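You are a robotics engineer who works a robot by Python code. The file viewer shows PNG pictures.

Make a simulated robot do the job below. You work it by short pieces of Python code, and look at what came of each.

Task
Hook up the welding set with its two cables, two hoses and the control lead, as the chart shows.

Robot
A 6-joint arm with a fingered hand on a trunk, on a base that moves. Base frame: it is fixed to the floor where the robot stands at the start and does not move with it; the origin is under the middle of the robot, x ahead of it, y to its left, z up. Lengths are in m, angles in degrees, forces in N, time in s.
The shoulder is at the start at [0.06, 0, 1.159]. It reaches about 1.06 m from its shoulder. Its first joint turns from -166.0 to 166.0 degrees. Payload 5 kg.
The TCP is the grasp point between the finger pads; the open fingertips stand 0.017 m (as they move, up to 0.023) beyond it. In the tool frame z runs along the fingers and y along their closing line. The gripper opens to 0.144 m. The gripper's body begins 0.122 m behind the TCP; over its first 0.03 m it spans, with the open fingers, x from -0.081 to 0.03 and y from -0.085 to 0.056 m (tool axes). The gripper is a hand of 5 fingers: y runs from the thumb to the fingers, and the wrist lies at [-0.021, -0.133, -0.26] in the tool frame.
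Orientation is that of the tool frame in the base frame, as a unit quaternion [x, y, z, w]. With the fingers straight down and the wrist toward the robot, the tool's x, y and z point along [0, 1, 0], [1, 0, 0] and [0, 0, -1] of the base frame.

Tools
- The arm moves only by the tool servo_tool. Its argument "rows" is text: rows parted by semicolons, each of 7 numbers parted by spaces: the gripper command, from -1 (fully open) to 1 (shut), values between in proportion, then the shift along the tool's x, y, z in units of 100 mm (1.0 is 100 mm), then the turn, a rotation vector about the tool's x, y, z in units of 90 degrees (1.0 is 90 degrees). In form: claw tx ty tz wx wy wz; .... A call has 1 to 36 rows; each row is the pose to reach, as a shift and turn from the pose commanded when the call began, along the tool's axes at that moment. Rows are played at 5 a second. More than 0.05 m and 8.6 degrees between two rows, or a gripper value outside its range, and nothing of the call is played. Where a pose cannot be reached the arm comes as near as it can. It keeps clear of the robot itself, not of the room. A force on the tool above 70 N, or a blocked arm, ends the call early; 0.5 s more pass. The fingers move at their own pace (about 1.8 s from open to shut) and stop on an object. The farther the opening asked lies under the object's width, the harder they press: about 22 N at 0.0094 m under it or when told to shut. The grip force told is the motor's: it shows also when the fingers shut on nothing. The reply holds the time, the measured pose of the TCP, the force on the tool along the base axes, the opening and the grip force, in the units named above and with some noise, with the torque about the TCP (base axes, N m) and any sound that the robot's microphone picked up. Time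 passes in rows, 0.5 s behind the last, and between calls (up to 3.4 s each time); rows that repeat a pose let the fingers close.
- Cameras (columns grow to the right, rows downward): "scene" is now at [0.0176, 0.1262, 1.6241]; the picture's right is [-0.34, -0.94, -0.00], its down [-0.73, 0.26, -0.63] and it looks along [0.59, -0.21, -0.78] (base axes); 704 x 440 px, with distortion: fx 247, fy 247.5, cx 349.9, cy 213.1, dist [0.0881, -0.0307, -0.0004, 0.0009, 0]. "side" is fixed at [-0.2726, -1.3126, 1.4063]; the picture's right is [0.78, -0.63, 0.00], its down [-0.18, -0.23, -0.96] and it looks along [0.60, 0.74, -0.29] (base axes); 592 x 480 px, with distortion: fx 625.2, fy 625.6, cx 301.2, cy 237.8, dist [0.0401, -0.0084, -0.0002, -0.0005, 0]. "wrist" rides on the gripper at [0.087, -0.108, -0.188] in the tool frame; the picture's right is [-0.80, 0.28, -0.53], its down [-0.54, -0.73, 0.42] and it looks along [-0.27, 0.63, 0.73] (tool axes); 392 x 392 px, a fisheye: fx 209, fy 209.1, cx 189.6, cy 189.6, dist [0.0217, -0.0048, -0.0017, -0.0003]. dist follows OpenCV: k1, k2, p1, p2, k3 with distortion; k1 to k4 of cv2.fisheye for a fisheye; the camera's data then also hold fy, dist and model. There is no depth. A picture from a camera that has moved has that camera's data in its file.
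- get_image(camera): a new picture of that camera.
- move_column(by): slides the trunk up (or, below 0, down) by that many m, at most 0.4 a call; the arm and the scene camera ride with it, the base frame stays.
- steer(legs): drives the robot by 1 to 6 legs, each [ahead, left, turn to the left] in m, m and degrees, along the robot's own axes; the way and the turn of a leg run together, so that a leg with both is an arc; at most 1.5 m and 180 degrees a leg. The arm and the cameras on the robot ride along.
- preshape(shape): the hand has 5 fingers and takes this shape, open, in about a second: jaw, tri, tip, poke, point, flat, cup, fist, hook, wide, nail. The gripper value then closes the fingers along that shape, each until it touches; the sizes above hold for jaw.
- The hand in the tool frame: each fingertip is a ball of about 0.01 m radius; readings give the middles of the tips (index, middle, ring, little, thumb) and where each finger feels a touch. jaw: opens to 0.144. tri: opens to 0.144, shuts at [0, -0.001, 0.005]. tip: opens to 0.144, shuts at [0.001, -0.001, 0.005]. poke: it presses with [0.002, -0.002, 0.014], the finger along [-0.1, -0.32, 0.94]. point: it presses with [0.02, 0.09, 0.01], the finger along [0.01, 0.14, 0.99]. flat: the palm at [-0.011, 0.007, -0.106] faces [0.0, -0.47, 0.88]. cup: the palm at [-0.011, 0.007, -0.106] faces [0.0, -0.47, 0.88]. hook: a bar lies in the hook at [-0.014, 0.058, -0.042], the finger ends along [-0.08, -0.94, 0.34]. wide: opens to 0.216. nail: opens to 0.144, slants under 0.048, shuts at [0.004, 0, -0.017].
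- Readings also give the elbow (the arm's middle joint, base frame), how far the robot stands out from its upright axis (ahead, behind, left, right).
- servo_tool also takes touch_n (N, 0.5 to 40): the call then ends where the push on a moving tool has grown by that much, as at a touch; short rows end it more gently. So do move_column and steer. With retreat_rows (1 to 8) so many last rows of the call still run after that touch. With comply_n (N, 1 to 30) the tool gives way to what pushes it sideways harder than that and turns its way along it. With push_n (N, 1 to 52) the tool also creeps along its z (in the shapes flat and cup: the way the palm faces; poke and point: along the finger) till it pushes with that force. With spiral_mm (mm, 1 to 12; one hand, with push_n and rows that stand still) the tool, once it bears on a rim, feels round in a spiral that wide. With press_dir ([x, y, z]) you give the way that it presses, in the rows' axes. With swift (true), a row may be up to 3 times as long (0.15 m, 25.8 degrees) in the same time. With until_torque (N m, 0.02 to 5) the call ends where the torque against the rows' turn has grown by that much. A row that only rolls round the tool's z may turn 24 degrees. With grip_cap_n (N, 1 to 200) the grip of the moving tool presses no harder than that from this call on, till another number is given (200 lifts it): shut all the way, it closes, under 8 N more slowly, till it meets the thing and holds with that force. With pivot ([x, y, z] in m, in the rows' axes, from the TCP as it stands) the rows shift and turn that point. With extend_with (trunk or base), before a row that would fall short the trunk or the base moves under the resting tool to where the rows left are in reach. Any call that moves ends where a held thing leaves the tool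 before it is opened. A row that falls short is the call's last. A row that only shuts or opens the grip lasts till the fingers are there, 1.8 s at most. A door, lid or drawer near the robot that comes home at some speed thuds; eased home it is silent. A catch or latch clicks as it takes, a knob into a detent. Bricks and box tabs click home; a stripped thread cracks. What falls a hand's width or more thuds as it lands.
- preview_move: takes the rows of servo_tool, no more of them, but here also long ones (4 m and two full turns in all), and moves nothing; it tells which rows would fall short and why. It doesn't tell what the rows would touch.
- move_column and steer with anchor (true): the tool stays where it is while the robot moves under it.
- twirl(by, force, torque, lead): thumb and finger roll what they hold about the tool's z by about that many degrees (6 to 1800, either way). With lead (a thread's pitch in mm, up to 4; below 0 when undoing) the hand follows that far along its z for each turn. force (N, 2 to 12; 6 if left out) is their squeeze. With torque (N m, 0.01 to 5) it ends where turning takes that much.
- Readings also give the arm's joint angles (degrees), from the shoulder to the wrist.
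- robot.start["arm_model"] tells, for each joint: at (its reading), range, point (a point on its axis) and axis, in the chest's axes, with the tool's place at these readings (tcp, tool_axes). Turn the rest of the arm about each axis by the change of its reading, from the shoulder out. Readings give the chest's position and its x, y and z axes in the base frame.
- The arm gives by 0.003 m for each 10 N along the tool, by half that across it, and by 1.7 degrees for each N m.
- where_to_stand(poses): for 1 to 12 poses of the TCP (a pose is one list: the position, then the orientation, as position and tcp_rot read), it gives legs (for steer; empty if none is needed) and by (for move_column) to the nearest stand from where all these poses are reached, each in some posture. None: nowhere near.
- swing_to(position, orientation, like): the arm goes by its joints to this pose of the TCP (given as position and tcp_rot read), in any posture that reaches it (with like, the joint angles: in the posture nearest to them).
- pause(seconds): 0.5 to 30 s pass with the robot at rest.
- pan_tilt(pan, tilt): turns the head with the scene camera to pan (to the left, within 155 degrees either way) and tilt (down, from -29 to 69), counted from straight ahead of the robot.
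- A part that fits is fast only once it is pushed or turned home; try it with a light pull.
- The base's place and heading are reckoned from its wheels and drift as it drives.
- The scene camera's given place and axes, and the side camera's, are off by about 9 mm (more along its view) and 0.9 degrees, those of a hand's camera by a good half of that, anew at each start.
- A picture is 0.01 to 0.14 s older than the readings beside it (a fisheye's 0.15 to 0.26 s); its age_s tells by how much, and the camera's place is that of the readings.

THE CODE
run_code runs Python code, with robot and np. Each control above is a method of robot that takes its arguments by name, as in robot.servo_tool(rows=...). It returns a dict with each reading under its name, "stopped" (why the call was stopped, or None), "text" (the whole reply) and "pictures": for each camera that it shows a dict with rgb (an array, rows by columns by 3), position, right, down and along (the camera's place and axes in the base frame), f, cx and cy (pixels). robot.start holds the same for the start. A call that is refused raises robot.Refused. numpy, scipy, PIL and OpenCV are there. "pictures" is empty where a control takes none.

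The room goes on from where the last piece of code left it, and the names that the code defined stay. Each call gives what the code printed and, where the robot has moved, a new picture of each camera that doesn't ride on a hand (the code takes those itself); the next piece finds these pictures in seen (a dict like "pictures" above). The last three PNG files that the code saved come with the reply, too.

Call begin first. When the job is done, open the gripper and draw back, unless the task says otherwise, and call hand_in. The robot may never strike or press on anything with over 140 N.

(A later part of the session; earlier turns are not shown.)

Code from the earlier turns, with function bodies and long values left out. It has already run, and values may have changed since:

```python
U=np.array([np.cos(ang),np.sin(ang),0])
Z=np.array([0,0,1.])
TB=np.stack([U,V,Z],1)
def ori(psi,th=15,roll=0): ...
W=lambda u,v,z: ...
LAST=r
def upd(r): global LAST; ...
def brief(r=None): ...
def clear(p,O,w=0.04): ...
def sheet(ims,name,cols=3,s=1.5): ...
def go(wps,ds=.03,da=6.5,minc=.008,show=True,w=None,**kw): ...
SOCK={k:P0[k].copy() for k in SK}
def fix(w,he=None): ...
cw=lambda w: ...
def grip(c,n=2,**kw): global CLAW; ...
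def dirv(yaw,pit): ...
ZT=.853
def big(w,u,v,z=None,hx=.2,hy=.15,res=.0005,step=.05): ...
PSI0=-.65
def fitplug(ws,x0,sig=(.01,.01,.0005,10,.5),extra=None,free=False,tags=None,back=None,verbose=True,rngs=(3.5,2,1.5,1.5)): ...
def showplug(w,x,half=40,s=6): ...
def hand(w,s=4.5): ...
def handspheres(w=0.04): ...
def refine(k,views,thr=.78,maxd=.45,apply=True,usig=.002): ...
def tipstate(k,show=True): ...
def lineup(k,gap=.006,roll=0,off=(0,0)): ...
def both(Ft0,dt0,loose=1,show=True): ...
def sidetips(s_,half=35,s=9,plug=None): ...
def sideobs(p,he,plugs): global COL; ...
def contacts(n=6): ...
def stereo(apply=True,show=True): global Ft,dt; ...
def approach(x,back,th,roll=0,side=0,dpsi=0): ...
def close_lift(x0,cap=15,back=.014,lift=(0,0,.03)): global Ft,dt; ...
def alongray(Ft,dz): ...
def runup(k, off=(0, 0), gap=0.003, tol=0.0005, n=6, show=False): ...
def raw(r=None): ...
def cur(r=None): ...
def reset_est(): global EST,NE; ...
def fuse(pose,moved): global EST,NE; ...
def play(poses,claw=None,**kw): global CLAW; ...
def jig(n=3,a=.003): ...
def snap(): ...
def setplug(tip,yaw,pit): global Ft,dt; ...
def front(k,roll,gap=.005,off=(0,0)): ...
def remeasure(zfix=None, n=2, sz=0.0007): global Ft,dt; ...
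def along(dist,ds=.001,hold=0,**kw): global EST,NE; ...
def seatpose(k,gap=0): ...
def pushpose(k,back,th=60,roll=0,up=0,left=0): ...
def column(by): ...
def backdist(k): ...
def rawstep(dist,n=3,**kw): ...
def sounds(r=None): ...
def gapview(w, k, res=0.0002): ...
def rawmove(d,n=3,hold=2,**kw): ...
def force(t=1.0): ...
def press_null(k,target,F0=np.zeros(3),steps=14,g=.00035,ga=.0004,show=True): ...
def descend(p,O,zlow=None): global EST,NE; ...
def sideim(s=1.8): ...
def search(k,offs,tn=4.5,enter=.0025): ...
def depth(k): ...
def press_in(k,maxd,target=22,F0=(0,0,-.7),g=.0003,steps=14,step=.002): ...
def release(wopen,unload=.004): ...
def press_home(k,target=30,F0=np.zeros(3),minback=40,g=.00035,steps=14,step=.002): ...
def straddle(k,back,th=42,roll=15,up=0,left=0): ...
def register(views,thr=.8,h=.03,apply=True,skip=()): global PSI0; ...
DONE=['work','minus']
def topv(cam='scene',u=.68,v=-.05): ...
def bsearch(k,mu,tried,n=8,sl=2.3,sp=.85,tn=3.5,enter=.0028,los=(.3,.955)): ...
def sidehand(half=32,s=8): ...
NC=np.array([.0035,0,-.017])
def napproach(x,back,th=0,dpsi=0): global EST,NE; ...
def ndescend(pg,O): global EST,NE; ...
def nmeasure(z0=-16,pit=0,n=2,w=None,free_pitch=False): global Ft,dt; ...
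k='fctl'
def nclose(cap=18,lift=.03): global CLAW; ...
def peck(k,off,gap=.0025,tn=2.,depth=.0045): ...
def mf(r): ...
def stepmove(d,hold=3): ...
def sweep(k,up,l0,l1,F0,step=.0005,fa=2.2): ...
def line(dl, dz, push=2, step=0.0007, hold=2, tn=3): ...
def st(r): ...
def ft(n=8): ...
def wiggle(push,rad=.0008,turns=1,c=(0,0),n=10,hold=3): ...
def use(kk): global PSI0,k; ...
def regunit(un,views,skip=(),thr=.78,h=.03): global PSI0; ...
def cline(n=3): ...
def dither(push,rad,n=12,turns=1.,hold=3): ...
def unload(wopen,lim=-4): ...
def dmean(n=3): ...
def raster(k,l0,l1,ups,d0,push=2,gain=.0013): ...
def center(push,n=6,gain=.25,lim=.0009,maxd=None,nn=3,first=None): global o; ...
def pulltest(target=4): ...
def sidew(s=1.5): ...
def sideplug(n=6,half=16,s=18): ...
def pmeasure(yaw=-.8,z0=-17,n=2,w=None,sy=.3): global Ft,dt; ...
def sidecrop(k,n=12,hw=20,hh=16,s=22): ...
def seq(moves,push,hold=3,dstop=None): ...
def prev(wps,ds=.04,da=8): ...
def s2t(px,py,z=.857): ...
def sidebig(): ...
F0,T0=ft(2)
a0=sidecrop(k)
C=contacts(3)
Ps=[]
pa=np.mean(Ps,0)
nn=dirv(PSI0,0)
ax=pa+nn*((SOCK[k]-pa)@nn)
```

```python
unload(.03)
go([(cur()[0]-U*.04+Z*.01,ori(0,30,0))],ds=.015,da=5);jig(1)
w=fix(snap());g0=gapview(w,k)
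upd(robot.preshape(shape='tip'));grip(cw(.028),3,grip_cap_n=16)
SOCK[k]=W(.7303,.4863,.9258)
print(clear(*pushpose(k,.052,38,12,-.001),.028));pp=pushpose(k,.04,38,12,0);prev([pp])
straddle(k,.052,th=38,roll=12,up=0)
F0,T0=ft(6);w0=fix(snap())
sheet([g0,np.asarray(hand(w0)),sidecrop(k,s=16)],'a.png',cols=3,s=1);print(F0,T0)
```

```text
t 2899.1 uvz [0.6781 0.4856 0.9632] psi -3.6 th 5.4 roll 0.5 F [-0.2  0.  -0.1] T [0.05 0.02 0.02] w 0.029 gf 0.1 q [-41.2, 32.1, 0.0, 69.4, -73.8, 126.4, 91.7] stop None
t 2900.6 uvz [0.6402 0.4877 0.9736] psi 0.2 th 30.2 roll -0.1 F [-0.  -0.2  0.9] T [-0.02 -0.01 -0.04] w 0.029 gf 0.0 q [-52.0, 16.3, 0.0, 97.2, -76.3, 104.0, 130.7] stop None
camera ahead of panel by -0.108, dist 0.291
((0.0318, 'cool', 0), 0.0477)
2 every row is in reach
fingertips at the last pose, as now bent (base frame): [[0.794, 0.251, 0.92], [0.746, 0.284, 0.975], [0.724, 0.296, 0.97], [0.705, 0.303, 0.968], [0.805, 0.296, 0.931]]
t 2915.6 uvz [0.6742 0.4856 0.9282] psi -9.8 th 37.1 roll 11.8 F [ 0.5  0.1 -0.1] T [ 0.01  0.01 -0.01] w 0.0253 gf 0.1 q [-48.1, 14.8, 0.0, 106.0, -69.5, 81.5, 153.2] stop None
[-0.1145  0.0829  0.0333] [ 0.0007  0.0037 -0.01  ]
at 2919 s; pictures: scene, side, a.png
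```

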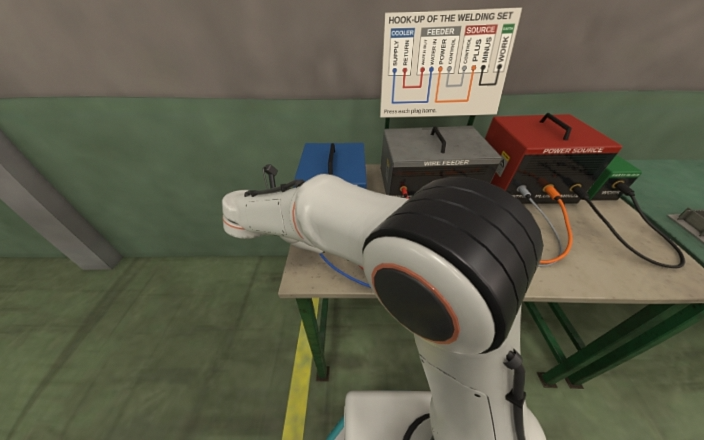

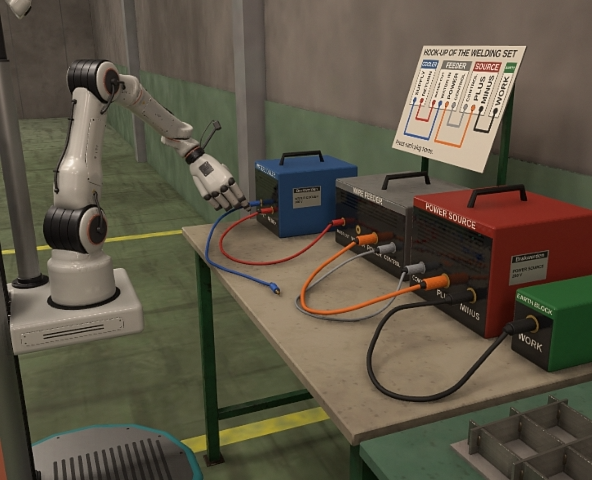

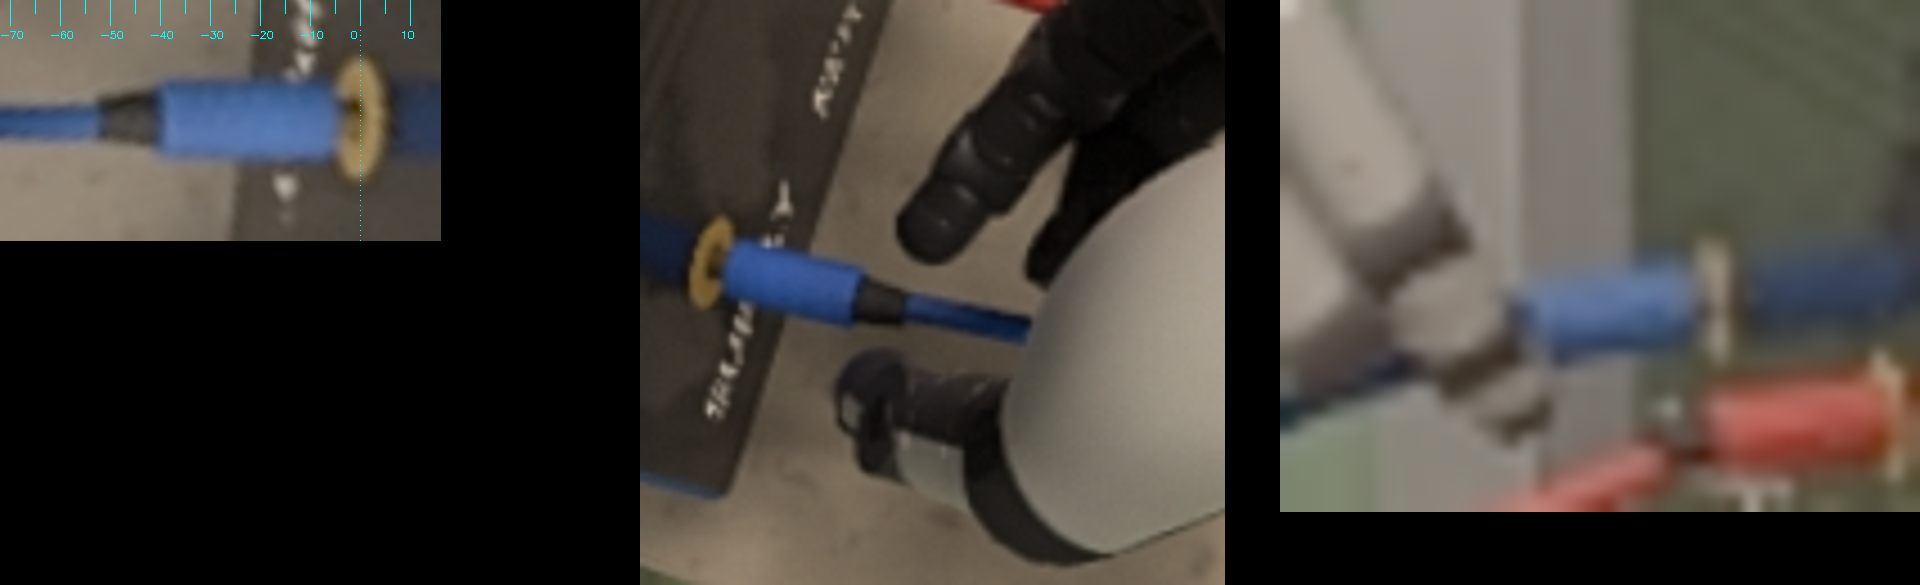

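```python
grip(1,3,grip_cap_n=16);reset_est();brief()
o=np.zeros(2);res=None
for push,n in ((5,3),(11,4),(16,2),(19,3)):
    res=center(push,n=n,gain=.2,lim=.0008,maxd=-.040)
    if res: break
print(res);brief()
w1=fix(snap())
sheet([np.asarray(hand(w1)),sidecrop(k,s=16)],'a.png',cols=3,s=1)
```

```text
t 2921.5 uvz [0.6741 0.4844 0.929 ] psi -9.6 th 37.0 roll 11.7 F [-1.9 -0.7  0.7] T [-0.01  0.05  0.  ] w 0.0 gf 16.2 q [-48.2, 14.7, 0.0, 106.0, -69.5, 81.6, 153.1] stop None
   >> touch: [[0.0013, 0.0004, 0.0095], -, -, -, [0.0011, -0.0072, 0.0075]]
5 [-0. -0.] []  tcp-S [-56.  -2.   3.] F [-4.1 -0.8  1.3] line at socket: left 16.5 up -16.6 touch [[1.0, 1.0, 9.0], [0.0, -7.0, 8.0]] []
5 [-0.8  0.8] []  tcp-S [-56.1  -2.4   3.7] F [-4.2  0.1 -0.1] line at socket: left 5.9 up -2.5 touch [[1.0, 0.0, 9.0], [1.0, -7.0, 7.0]] []
5 [-0.8  0.5] []  tcp-S [-56.6  -1.8   3.3] F [-6.  -0.2 -0.1] line at socket: left 5.3 up -0.6 touch [[1.0, 1.0, 9.0], [1.0, -6.0, 8.0]] []
11 [-0.8  0.1] []  tcp-S [-55.8  -2.5   4.1] F [-10.8   0.3  -0.3] line at socket: left 2.4 up 2.3 touch [[1.0, 2.0, 9.0], [0.0, -6.0, 7.0]] []
11 [-0.5 -0.5] []  tcp-S [-55.8  -2.5   4.1] F [-10.9   0.5  -0.1] line at socket: left -0.4 up 0.0 touch [[1.0, 2.0, 8.0], [0.0, -6.0, 7.0]] []
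11 [ 0.1 -0. ] []  tcp-S [-55.8  -2.5   4.1] F [-10.7   0.6  -0.2] line at socket: left -3.4 up 1.0 touch [[2.0, 2.0, 9.0], [1.0, -7.0, 7.0]] []
11 [ 0.7 -0.2] []  tcp-S [-55.7  -2.4   4.2] F [-10.9   0.6   0.1] line at socket: left 0.7 up -0.5 touch [[1.0, 2.0, 9.0], [2.0, -7.0, 6.0]] []
16 [-0.1  0.1] []  tcp-S [-54.9  -3.8   4.1] F [-14.8   0.3   0.6] line at socket: left -2.5 up -2.6 touch [[1.0, 3.0, 8.0], [-1.0, -6.0, 7.0]] []
16 [0.5 0.5] []  tcp-S [-51.9  -4.3   4.6] F [-13.8  -0.6   2.1] line at socket: left -2.3 up -9.2 touch [[-0.0, 3.0, 10.0], [-3.0, -5.0, 7.0]] []
19 [0.5 0.8] []  tcp-S [-47.1  -3.7   6.5] F [-18.2  -2.6   3.4] line at socket: left 0.9 up -7.7 touch [[3.0, 3.0, 11.0], [-5.0, -7.0, 9.0]] []
19 [-0.2  0.8] []  tcp-S [-46.8  -3.9   6.6] F [-18.6  -2.4   3.1] line at socket: left 0.4 up -6.5 touch [[3.0, 2.0, 11.0], [-5.0, -6.0, 10.0]] []
19 [-0.1  0.8] []  tcp-S [-47.1  -3.6   7.5] F [-18.6  -2.3   2.1] line at socket: left -0.2 up -3.8 touch [[4.0, 3.0, 12.0], [-5.0, -6.0, 9.0]] []
None
t 2962.1 uvz [0.6832 0.4827 0.9333] psi -9.8 th 36.6 roll 11.7 F [-18.4  -2.1   2.6] T [ 0.03  0.13 -0.04] w 0.0 gf 5.1 q [-47.1, 15.4, 0.0, 104.2, -69.1, 82.0, 151.2] stop None
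   >> touch: [[0.004, 0.0028, 0.012], -, -, -, [-0.0049, -0.006, 0.0089]]
at 2963 s; pictures: scene, side, a.png
```

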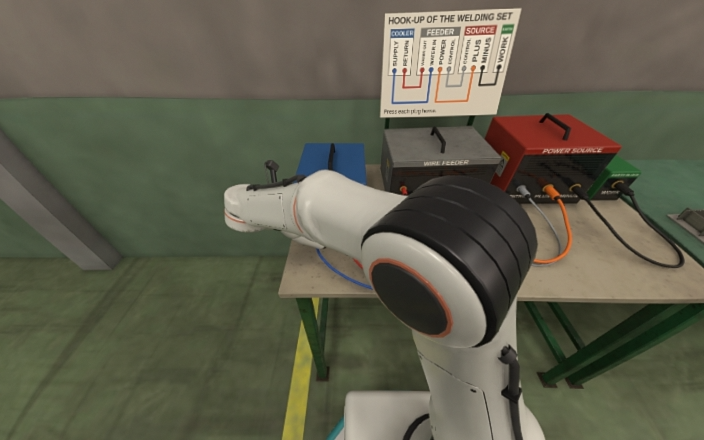

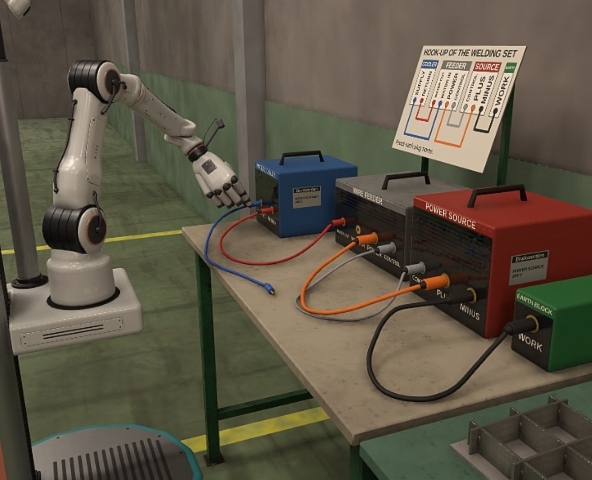

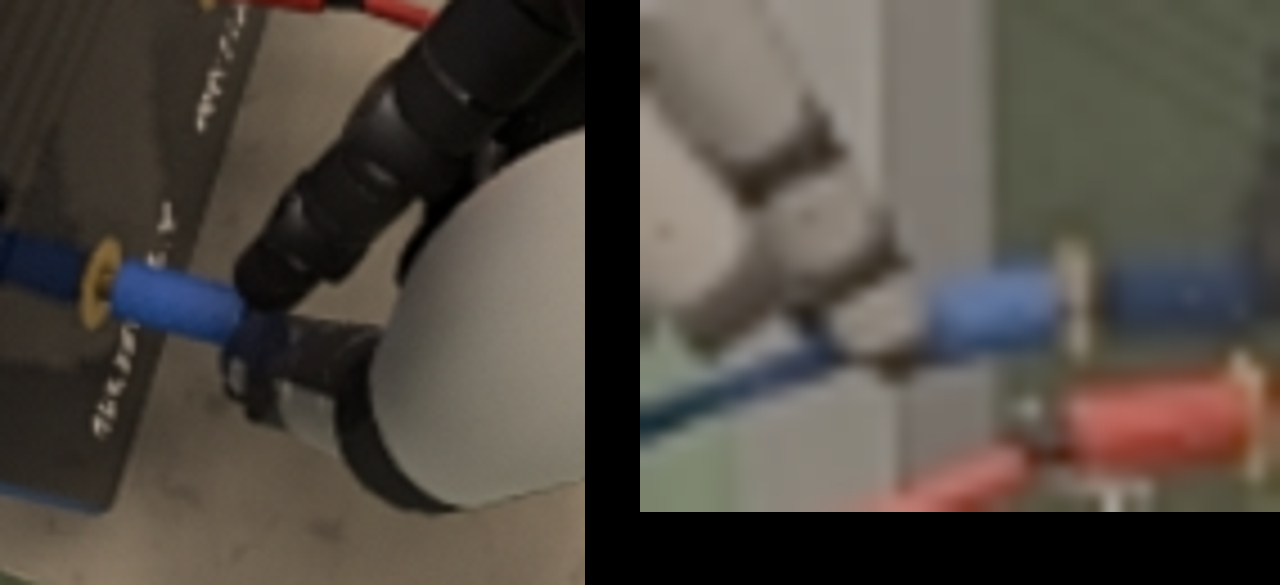

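```python
res=None
for push,n in ((19,2),(21,2)):
    res=center(push,n=n,gain=.22,lim=.0008,maxd=-.042)
    if res: break
print(res);brief()
w1=fix(snap())
sheet([np.asarray(hand(w1)),sidecrop(k,s=16)],'a.png',cols=3,s=1)
```

```text
19 [0.  0.8] []  tcp-S [-46.8  -3.7   7.9] F [-19.1  -2.7   2.3] line at socket: left -0.4 up -2.8 touch [[4.0, 4.0, 12.0], [-5.0, -7.0, 9.0]] []
19 [0.1 0.6] []  tcp-S [-46.8  -3.7   7.9] F [-18.5  -2.7   2. ] line at socket: left 0.1 up -3.5 touch [[4.0, 4.0, 11.0], [-6.0, -6.0, 9.0]] []
21 [-0.   0.8] []  tcp-S [-37.5  -2.8  12.1] F [-15.5  -2.6   8.7] line at socket: left 9.7 up -16.6 touch [[-1.0, 0.0, 11.0], [-6.0, -8.0, 10.0]] []
deep
t 2973.0 uvz [0.6928 0.4835 0.9379] psi -9.6 th 36.8 roll 11.9 F [-15.8  -2.4   8.6] T [0.07 0.12 0.08] w 0.0 gf 5.2 q [-46.5, 15.8, 0.0, 103.0, -69.3, 81.8, 150.2] stop None
   >> touch: [[-0.0013, 0.0003, 0.0112], -, -, -, [-0.0062, -0.0079, 0.0101]]
at 2974 s; pictures: scene, side, a.png
```

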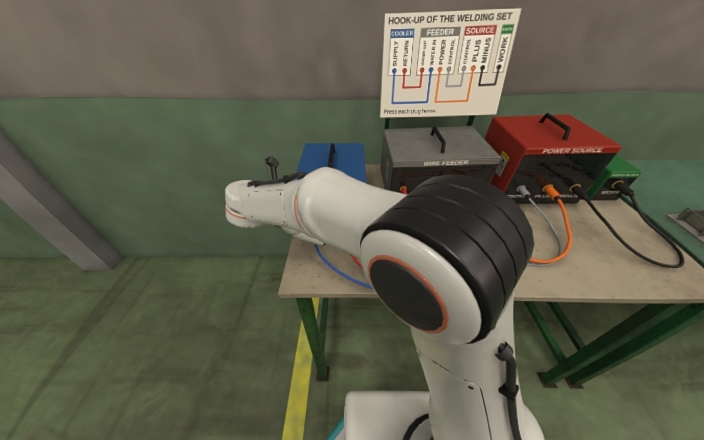

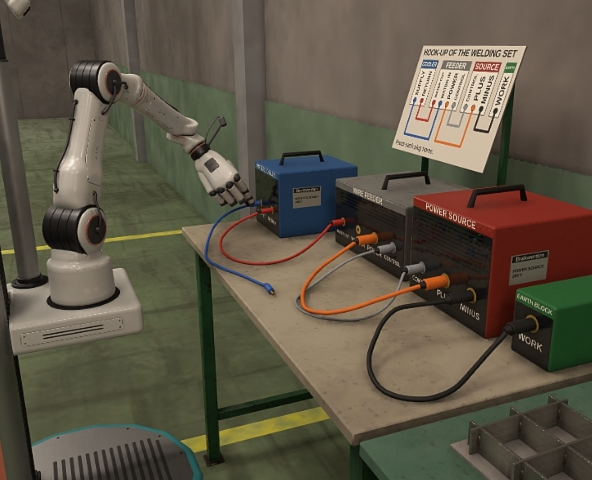

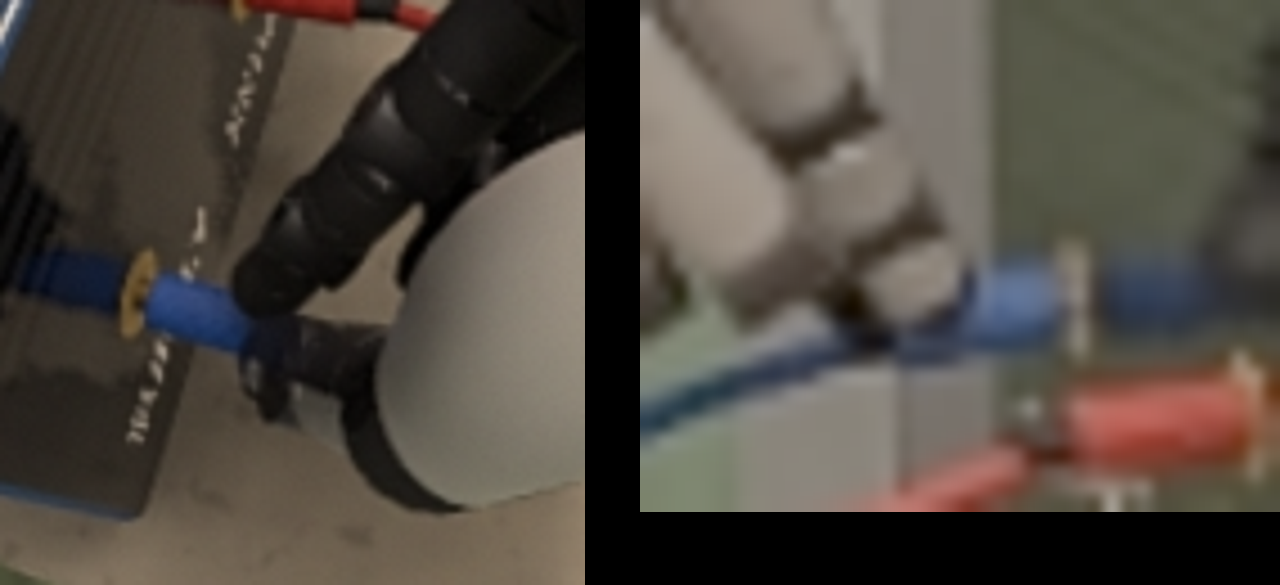

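```python
rawmove((-.002,0,.003));print(force(.5));rawmove((-.002,0,.002));print(force(.5))
unload(.03)
go([(W(.64,.4865,.974),ori(0,30,0))],ds=.015,da=5);jig(1)
w=fix(snap());g0=gapview(w,k)
grip(cw(.028),2,grip_cap_n=16)
straddle(k,.049,th=38,roll=12,up=-.0012)
F0,T0=ft(6);w0=fix(snap())
sheet([g0,np.asarray(hand(w0)),sidecrop(k,s=16)],'a.png',cols=3,s=1);print(F0,T0)
```

```text
[-3.5765 -0.9521  6.8   ]
[-0.1349  0.7107  3.29  ]
t 2981.1 uvz [0.6434 0.4737 0.979 ] psi -9.7 th 37.2 roll 11.8 F [-0.1  0.4 -0.6] T [ 0.02  0.02 -0.02] w 0.03 gf 0.0 q [-50.3, 7.3, 0.0, 108.0, -70.2, 88.1, 148.0] stop None
t 2982.0 uvz [0.6409 0.4881 0.9731] psi -0.1 th 29.7 roll 0.1 F [1.  0.6 0.3] T [-0.02  0.02 -0.03] w 0.03 gf 0.0 q [-51.8, 16.5, 0.0, 96.9, -75.8, 104.0, 130.1] stop None
camera ahead of panel by -0.107, dist 0.291
t 2993.7 uvz [0.6784 0.4875 0.927 ] psi -9.6 th 36.8 roll 11.9 F [ 0.8 -0.1  0.2] T [-0.02  0.    0.  ] w 0.0253 gf 0.0 q [-48.0, 15.3, 0.0, 105.5, -69.3, 81.1, 153.1] stop None
[-0.0228 -0.0466  0.035 ] [-0.0144 -0.0042 -0.0033]
at 2997 s; pictures: scene, side, a.png
```

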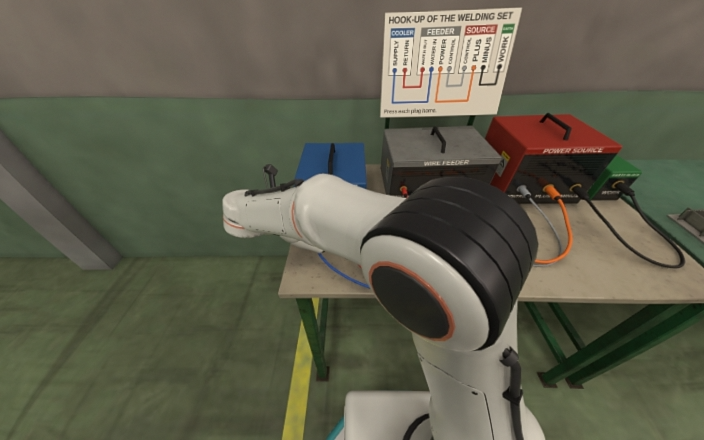

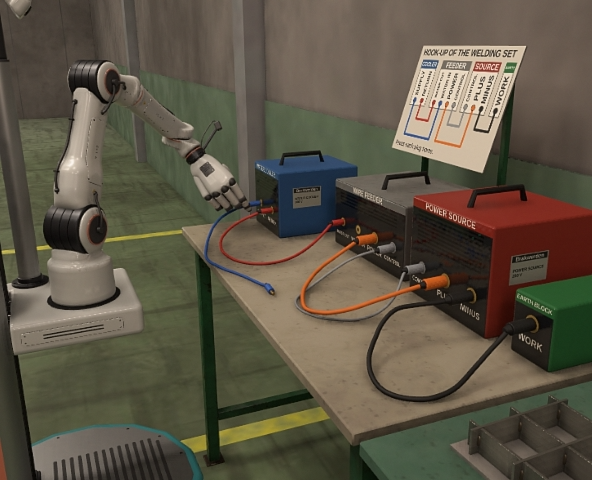

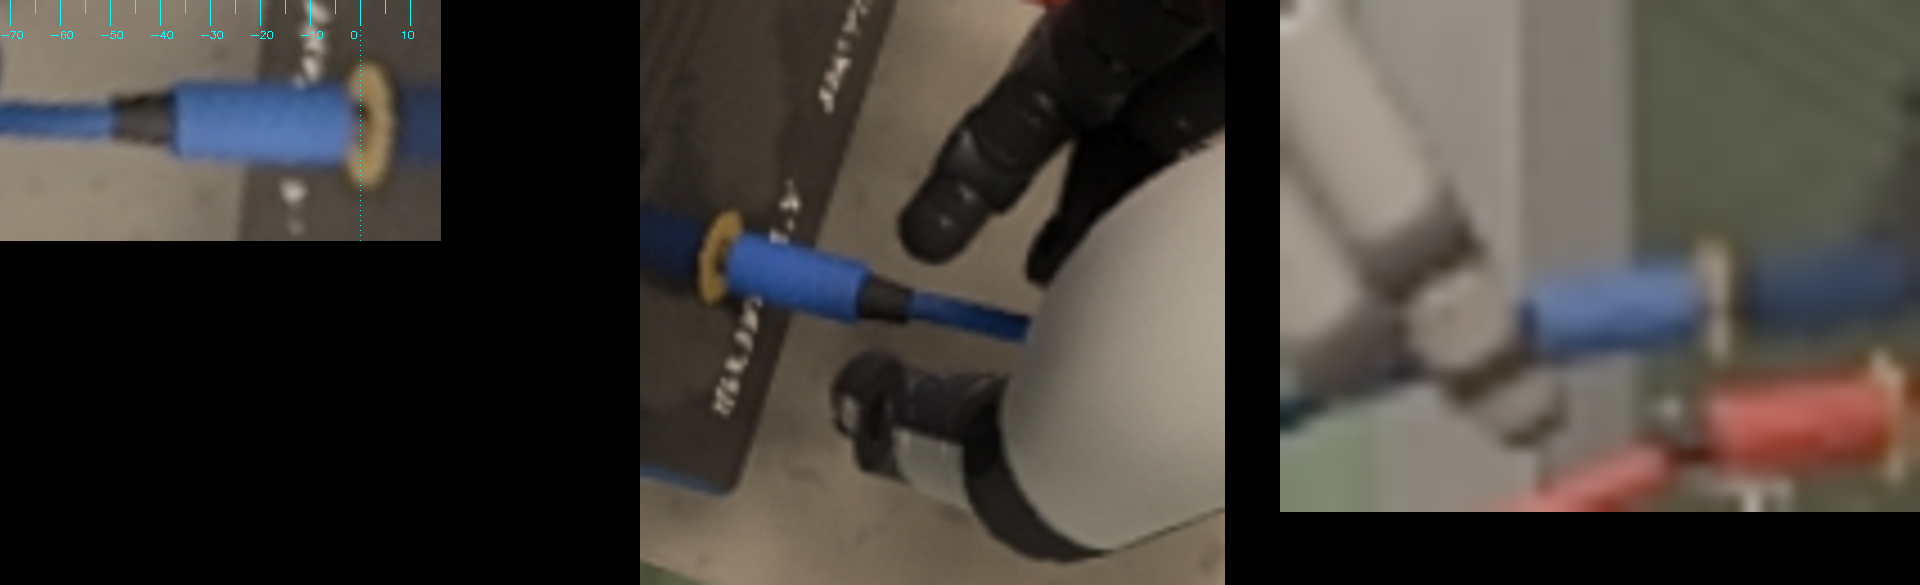

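```python
grip(1,3,grip_cap_n=18);reset_est();brief();contacts(2)
o=np.zeros(2);res=None
for push,n in ((5,2),(10,3),(14,2)):
    res=center(push,n=n,gain=.15,lim=.0006,maxd=-.042)
    if res: break
print(res);brief()
w1=fix(snap())
sheet([np.asarray(hand(w1)),sidecrop(k,s=16)],'a.png',cols=3,s=1)
```

```text
t 2999.0 uvz [0.675  0.4856 0.925 ] psi -9.7 th 36.8 roll 12.0 F [-1.6 -0.4  0.6] T [0.02 0.07 0.02] w 0.0 gf 17.2 q [-48.1, 15.1, 0.0, 105.8, -69.1, 81.2, 153.1] stop None
   >> touch: [[0.0047, 0.0054, 0.0087], -, -, -, [0.0032, -0.0041, 0.0069]]
   contacts [[4.8, 5.0, 8.4], [nan, nan, nan], [3.4, -4.1, 7.2]] tips [[5.5, 11.9, 7.3], [-12.3, -4.6, -82.4], [1.1, -13.0, 5.9]] w 0.0
5 [-0. -0.] []  tcp-S [-55.4  -1.2  -0.7] F [-4.3  0.  -0.2] line at socket: left -9.6 up -4.6 touch [[5.0, 5.0, 8.0], [3.0, -5.0, 6.0]] []
5 [0.6 0.6] []  tcp-S [-55.2  -0.6  -0.5] F [-5.8 -1.2  0. ] line at socket: left 3.0 up -8.5 touch [[5.0, 6.0, 8.0], [2.0, -5.0, 7.0]] []
10 [-0.4  0.6] []  tcp-S [-54.9  -0.4   1.1] F [-9.2 -0.6 -0.6] line at socket: left -1.1 up -0.7 touch [[5.0, 5.0, 8.0], [2.0, -4.0, 7.0]] []
10 [0.2 0.1] []  tcp-S [-54.9   0.2   1.5] F [-9.5 -1.6 -1.3] line at socket: left 3.3 up 4.2 touch [[5.0, 6.0, 8.0], [2.0, -5.0, 6.0]] []
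10 [-0.5 -0.6] []  tcp-S [-54.7  -0.6   0.9] F [-9.5 -0.3 -0.2] line at socket: left -1.7 up -4.2 touch [[5.0, 5.0, 8.0], [3.0, -4.0, 7.0]] []
14 [0.3 0.6] []  tcp-S [-53.5  -0.8   0.8] F [-14.   -0.8  -0.5] line at socket: left -3.2 up -1.3 touch [[4.0, 4.0, 7.0], [3.0, -5.0, 7.0]] []
14 [0.5 0.2] []  tcp-S [-53.5  -0.6   1.2] F [-14.   -1.4  -1.2] line at socket: left 1.1 up 1.3 touch [[5.0, 4.0, 7.0], [2.0, -6.0, 7.0]] []
None
t 3022.7 uvz [0.6768 0.4857 0.927 ] psi -9.7 th 36.8 roll 12.2 F [-13.7  -1.6  -0.6] T [ 0.03  0.09 -0.07] w 0.0 gf 18.3 q [-47.8, 15.0, 0.0, 105.7, -68.8, 80.7, 152.8] stop None
   >> touch: [[0.005, 0.0045, 0.0074], -, -, -, [0.0022, -0.0055, 0.0074]]
at 3023 s; pictures: scene, side, a.png
```

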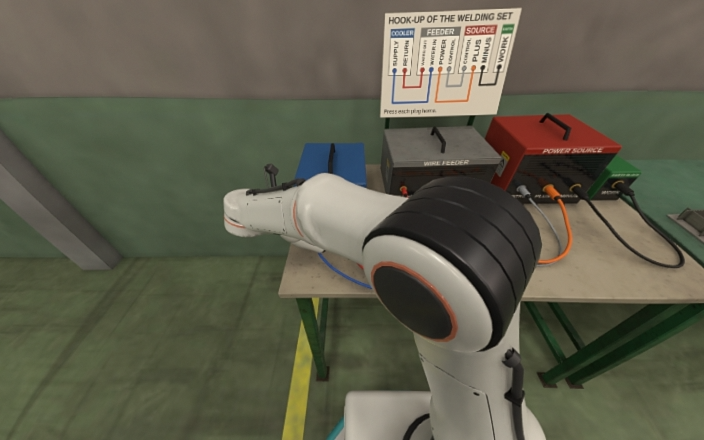

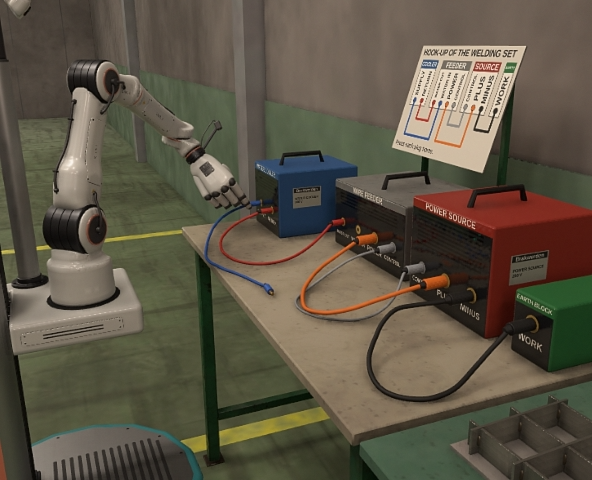

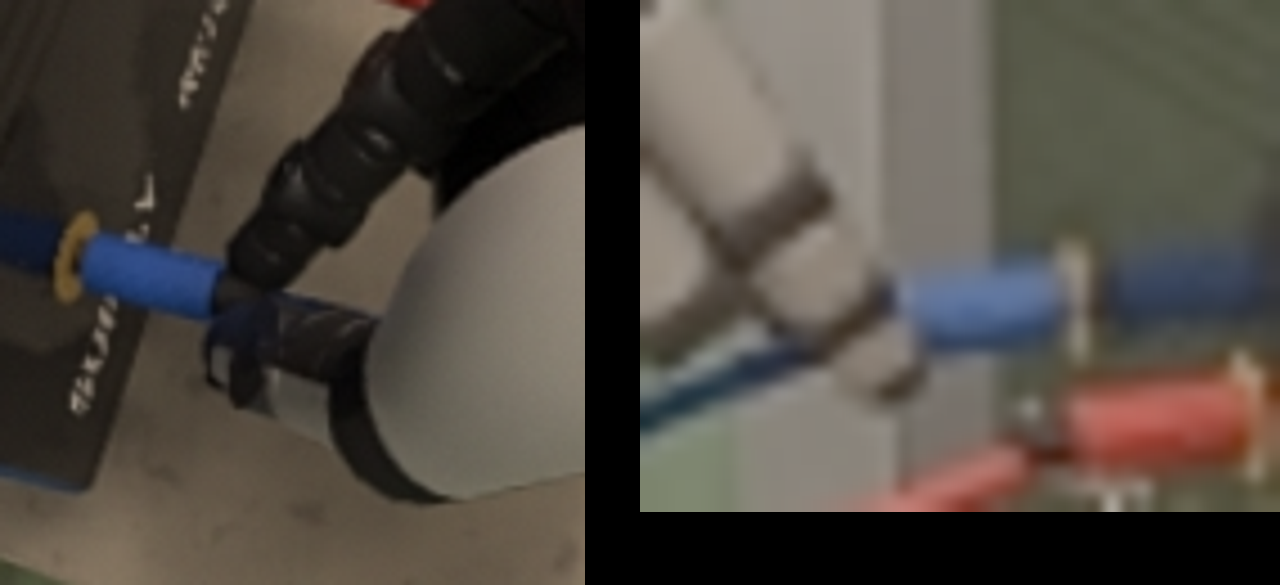

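```python
res=None
for push,n in ((17,2),(19,2),(21,2)):
    res=center(push,n=n,gain=.15,lim=.0006,maxd=-.043)
    if res: break
print(res);brief()
w1=fix(snap())
sheet([np.asarray(hand(w1)),sidecrop(k,s=16)],'a.png',cols=3,s=1)
```

```text
17 [-0.2 -0.2] []  tcp-S [-52.3   0.    1.6] F [-14.3  -1.4  -0.1] line at socket: left 0.5 up -2.5 touch [[5.0, 5.0, 9.0], [-1.0, -5.0, 7.0]] []
17 [-0.1  0.4] []  tcp-S [-50.9  -0.7   2.4] F [-15.2  -0.9   0.9] line at socket: left -1.6 up -5.7 touch [[5.0, 5.0, 9.0], [-1.0, -4.0, 6.0]] []
19 [0.2 0.6] []  tcp-S [-50.8  -1.6   3.2] F [-18.1  -2.2   0.4] line at socket: left -3.7 up -1.6 touch [[5.0, 6.0, 9.0], [-2.0, -4.0, 6.0]] []
19 [0.6 0.2] []  tcp-S [-50.3  -1.5   3.6] F [-18.6  -3.    0.2] line at socket: left -1.9 up -1.4 touch [[6.0, 6.0, 10.0], [-1.0, -4.0, 6.0]] []
21 [0.3 0.2] []  tcp-S [-45.9  -1.4   2.7] F [-17.   -3.6   1.3] line at socket: left -2.0 up -4.2 touch [[6.0, 6.0, 10.0], [-2.0, -4.0, 6.0]] ['heard: snap']
snap
t 3039.5 uvz [0.6844 0.4849 0.9285] psi -10.0 th 36.6 roll 12.1 F [-16.7  -3.6   1.2] T [-0.03  0.08 -0.2 ] w 0.0 gf 17.5 q [-47.2, 15.9, 0.0, 104.1, -68.9, 81.4, 151.9] stop None
   >> touch: [[0.0061, 0.0056, 0.01], -, -, -, [-0.0025, -0.0039, 0.0059]]
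at 3040 s; pictures: scene, side, a.png
```

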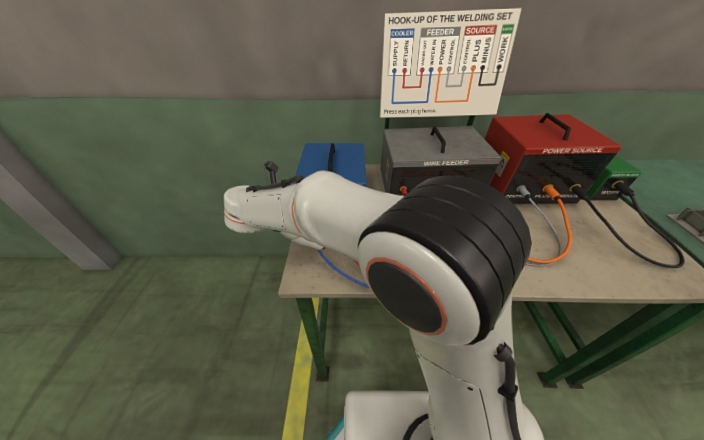

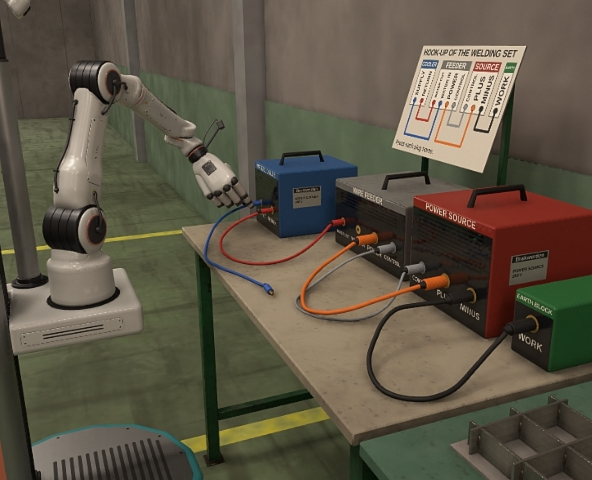

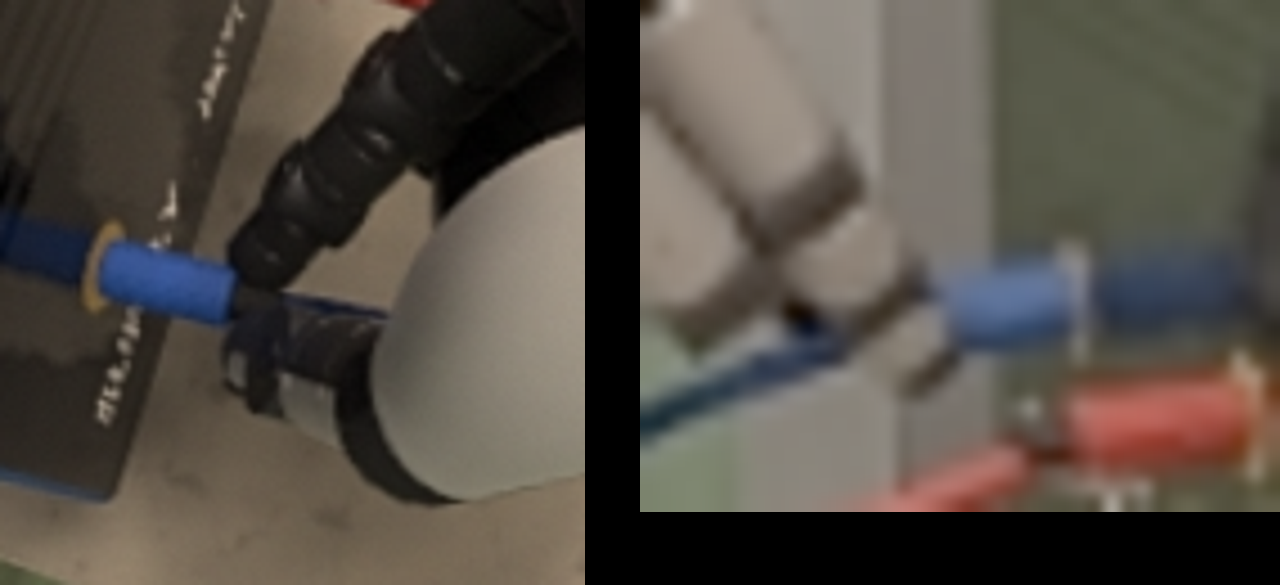

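```python
unload(.03)
go([(W(.635,.4865,.98),ori(0,30,0))],ds=.015,da=5);jig(1)
w=fix(snap());g0=gapview(w,k);DONE.append('supply')
wp=[(W(.62,.35,1.01),ori(-5,20)),(W(.60,.10,1.0),ori(-40,9)),(W(.58,-.02,.96),ori(-75,9))]
prev(wp)
go(wp,ds=.03,da=6);jig(1)
upd(robot.preshape(shape='nail'));grip(cw(.025),3,grip_cap_n=12)
w=fix(snap())
sheet([g0,big(w,.60,-.02,hx=.2,hy=.14,res=.0005)],'a.png',cols=2,s=1.1)
```

```text
t 3048.3 uvz [0.6335 0.4783 0.9674] psi -9.7 th 37.2 roll 12.0 F [-0.1 -0.3 -0.1] T [ 0.02 -0.    0.03] w 0.0264 gf 0.0 q [-51.4, 7.4, 0.0, 109.5, -70.0, 87.1, 150.4] stop None
t 3049.4 uvz [0.6361 0.4871 0.9763] psi -0.0 th 29.7 roll 0.0 F [ 0.1  0.1 -0.7] T [0.03 0.02 0.04] w 0.0264 gf 0.1 q [-52.1, 15.8, 0.0, 97.0, -76.0, 104.7, 129.6] stop None
camera ahead of panel by -0.112, dist 0.297
16 every row is in reach
fingertips at the last pose, as now bent (base frame): [[0.53, -0.183, 0.954], [0.56, -0.16, 1.024], [0.565, -0.135, 1.031], [0.568, -0.117, 1.039], [0.581, -0.183, 0.955]]
t 3055.9 uvz [ 0.5847 -0.0194  0.9618] psi -74.6 th 8.8 roll 0.1 F [0.4 0.3 0.6] T [ 0.01  0.01 -0.01] w 0.0264 gf 0.1 q [13.5, 18.0, 0.0, 90.9, -67.9, 125.2, 111.8] stop None
at 3061 s; pictures: scene, side, a.png
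```

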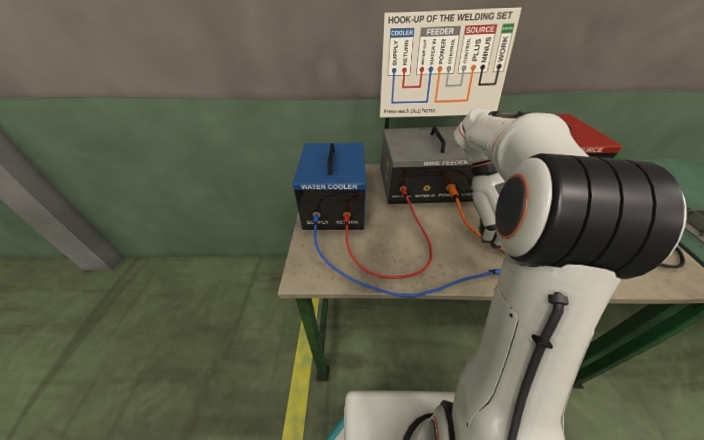

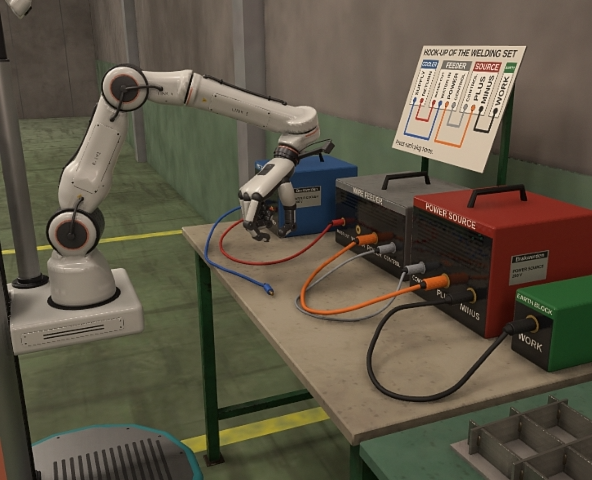

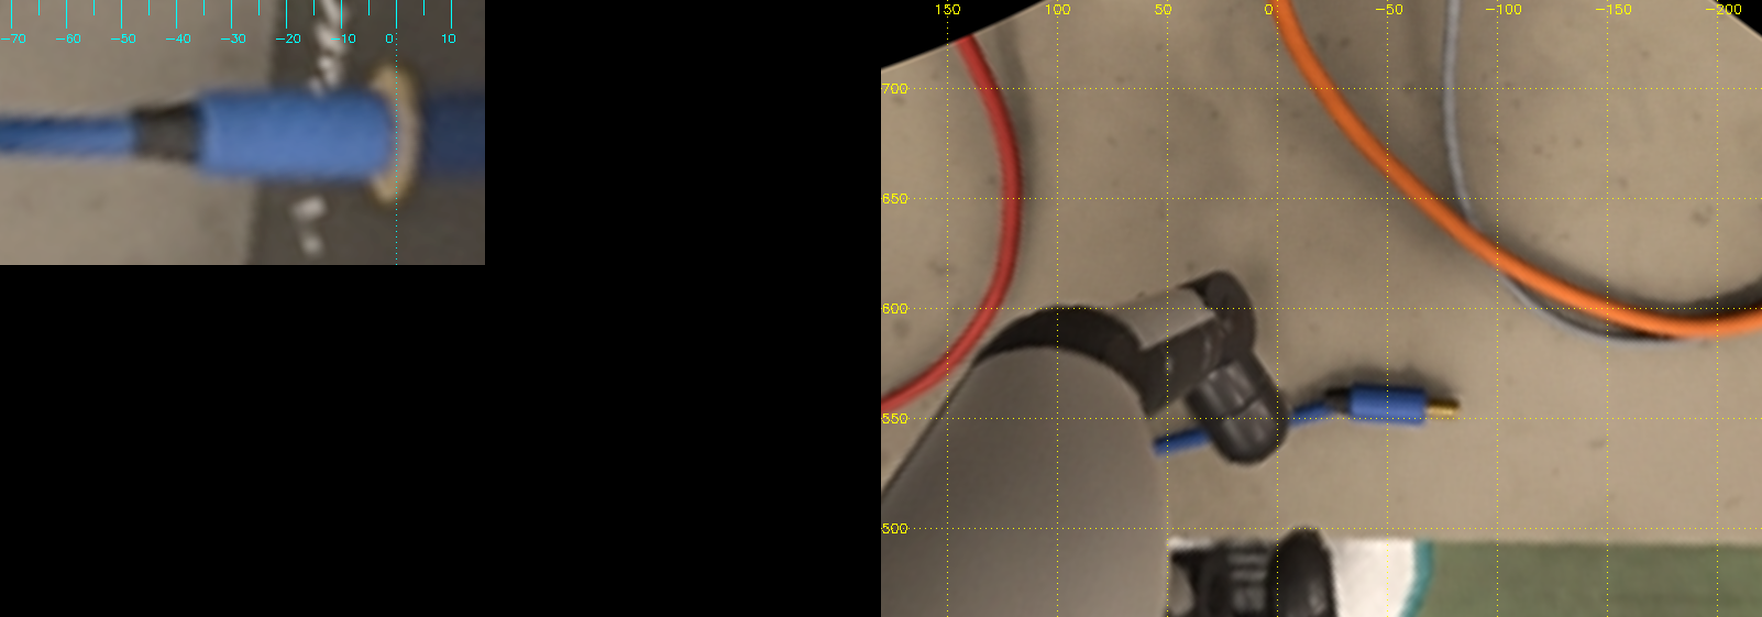

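```python
x=fitplug([w],[.555,-.068,ZT+.0072,-93,0],back=None,rngs=(9,7,5,3.5,2,1.5,1.5));i0=np.asarray(showplug(w,x))
O=ori(x[3],9)
prev([(W(.556,-.046,.90),O),(W(.556,-.046,.844),O),(W(.57,-.04,.89),ori(-85,9)),(W(.63,.0,.92),ori(-50,9)),(W(.70,.07,.915),ori(-15,9)),(W(.75,.093,.91),ori(0,9))])
pg,O=napproach(x,.022,th=9)
w=fix(snap());x=fitplug([w],x,back=None,rngs=(5,3.5,2,1.5,1.5));i1=np.asarray(showplug(w,x))
sheet([i0,i1,sidehand(half=40,s=6)],'a.png',cols=3,s=1.2);brief()
```

```text
plug blue [  0.5545  -0.0663   0.8602 -95.3681   0.0152] n [58] cost 1.5 
19 every row is in reach
fingertips at the last pose, as now bent (base frame): [[0.74, -0.144, 0.925], [0.725, -0.11, 0.972], [0.703, -0.098, 0.98], [0.686, -0.091, 0.987], [0.752, -0.098, 0.926]]
clear ((0.1213, 'feed', 18), -0.0225)
plug blue [  0.5548  -0.0662   0.8603 -94.5305  -0.0141] n [51] cost 4.1 
t 3065.5 uvz [ 0.5559 -0.0431  0.8773] psi -95.5 th 9.0 roll 0.2 F [-0.1 -0.   0.3] T [-0.02  0.03  0.01] w 0.025 gf 0.0 q [20.4, 25.0, 0.0, 93.4, -56.0, 118.0, 131.6] stop None
at 3065 s; pictures: scene, side, a.png
```

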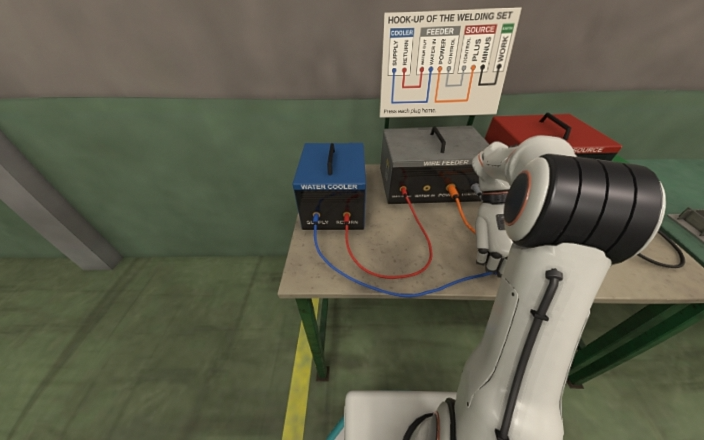

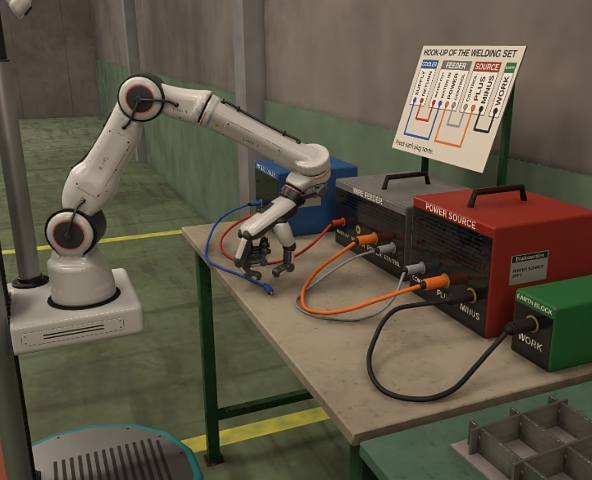

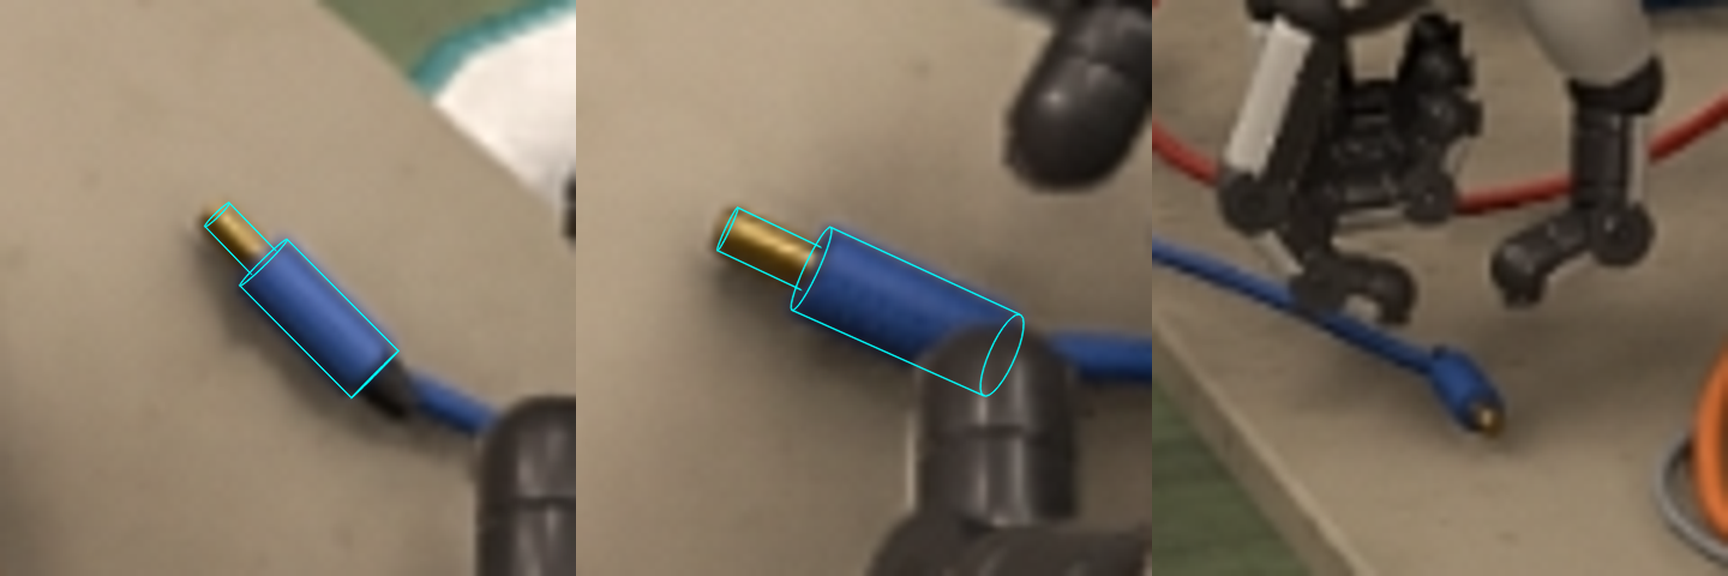

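```python
d=dirv(x[3],0)@TB;O=ori(x[3],9);pg=(TB@(x[:3]-d*.022)-O@NC)@TB
ndescend(pg,O)
w1=nclose(12,lift=.018)
Ft=np.array([.0255,0,-.012]);dt=np.array([np.cos(.157),0,np.sin(.157)])
i0=nmeasure(-15.7,9,w=w1);YAW=np.degrees(np.arcsin(dt[1]))
assert LAST['grip_width']>.008
use('win');SOCK[k]=SOCK[k]+Z*(.926-SOCK[k][2])
go([(W(.575,-.04,.90),ori(-85,9)),(W(.635,-.005,.94),ori(-55,9)),(W(.70,.06,.935),ori(-22,9))],ds=.01,da=3,minc=.003)
i1=nmeasure(-15.7,9,n=1)
sheet([i0,i1,sidebig()],'a.png',cols=3,s=.95)
```

```text
t 3070.8 uvz [ 0.5557 -0.0443  0.8435] psi -94.4 th 9.0 roll 0.2 F [-0.5 -0.4 -0.5] T [-0.03 -0.03  0.03] w 0.0247 gf 0.1 q [20.2, 27.3, 0.0, 95.1, -53.3, 112.3, 135.0] stop stopped in row 20: the force on the tool changed by as much as was asked; the commanded pose now lies on the row's line, as far along as the tool got
   >> stopped in row 20: the force on the tool changed by as much as was asked; the commanded pose now lies on the row's line, as far along as the tool got
t 3073.1 uvz [ 0.5571 -0.0446  0.8416] psi -94.4 th 9.0 roll 0.2 F [-0.2 -0.1  2.1] T [ 0.01 -0.02  0.01] w 0.0132 gf 4.7 q [20.2, 27.4, 0.0, 95.0, -53.3, 112.2, 135.1] stop None
   >> touch: [[0.0043, 0.0093, -0.0138], -, -, -, [0.002, -0.009, -0.0158]]
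   contacts [[4.0, 7.3, -14.9], [nan, nan, nan], [2.9, -9.1, -16.6]] tips [[4.0, 13.9, -16.5], [-12.2, -3.2, -84.3], [3.1, -16.8, -18.9]] w 11.4
t 3076.9 uvz [ 0.5586 -0.0439  0.8607] psi -94.4 th 9.0 roll 0.3 F [-0.1  0.1 -0.4] T [-0.01  0.05 -0.02] w 0.0109 gf 12.5 q [20.2, 26.1, 0.0, 94.2, -54.8, 115.0, 133.0] stop None
   >> touch: [[0.004, 0.0071, -0.0151], -, -, -, [0.0031, -0.0071, -0.0166]]
   contacts [[4.2, 6.9, -15.0], [nan, nan, nan], [3.2, -7.8, -17.0]] tips [[4.0, 13.9, -16.5], [-12.2, -3.2, -84.3], [3.1, -16.8, -18.9]] w 10.9
   in hand F [ 25.   -0.8 -12.3] tip [ 39.3  -2.  -10. ] yaw -4.7 pitch 9.0 pinch y 1.0
t 3084.2 uvz [0.6988 0.0609 0.9364] psi -22.0 th 8.8 roll 0.0 F [ 0.   0.2 -0.9] T [ 0.   -0.01  0.  ] w 0.0109 gf 12.0 q [-0.4, 16.1, 0.0, 97.4, -66.0, 93.1, 99.7] stop None
   >> touch: [[0.0035, 0.0071, -0.0148], -, -, -, [0.003, -0.0085, -0.0172]]
   in hand F [ 25.2  -1.  -12.2] tip [ 39.5  -2.  -10. ] yaw -4.1 pitch 9.0 pinch y 0.6
at 3085 s; pictures: scene, side, a.png
```

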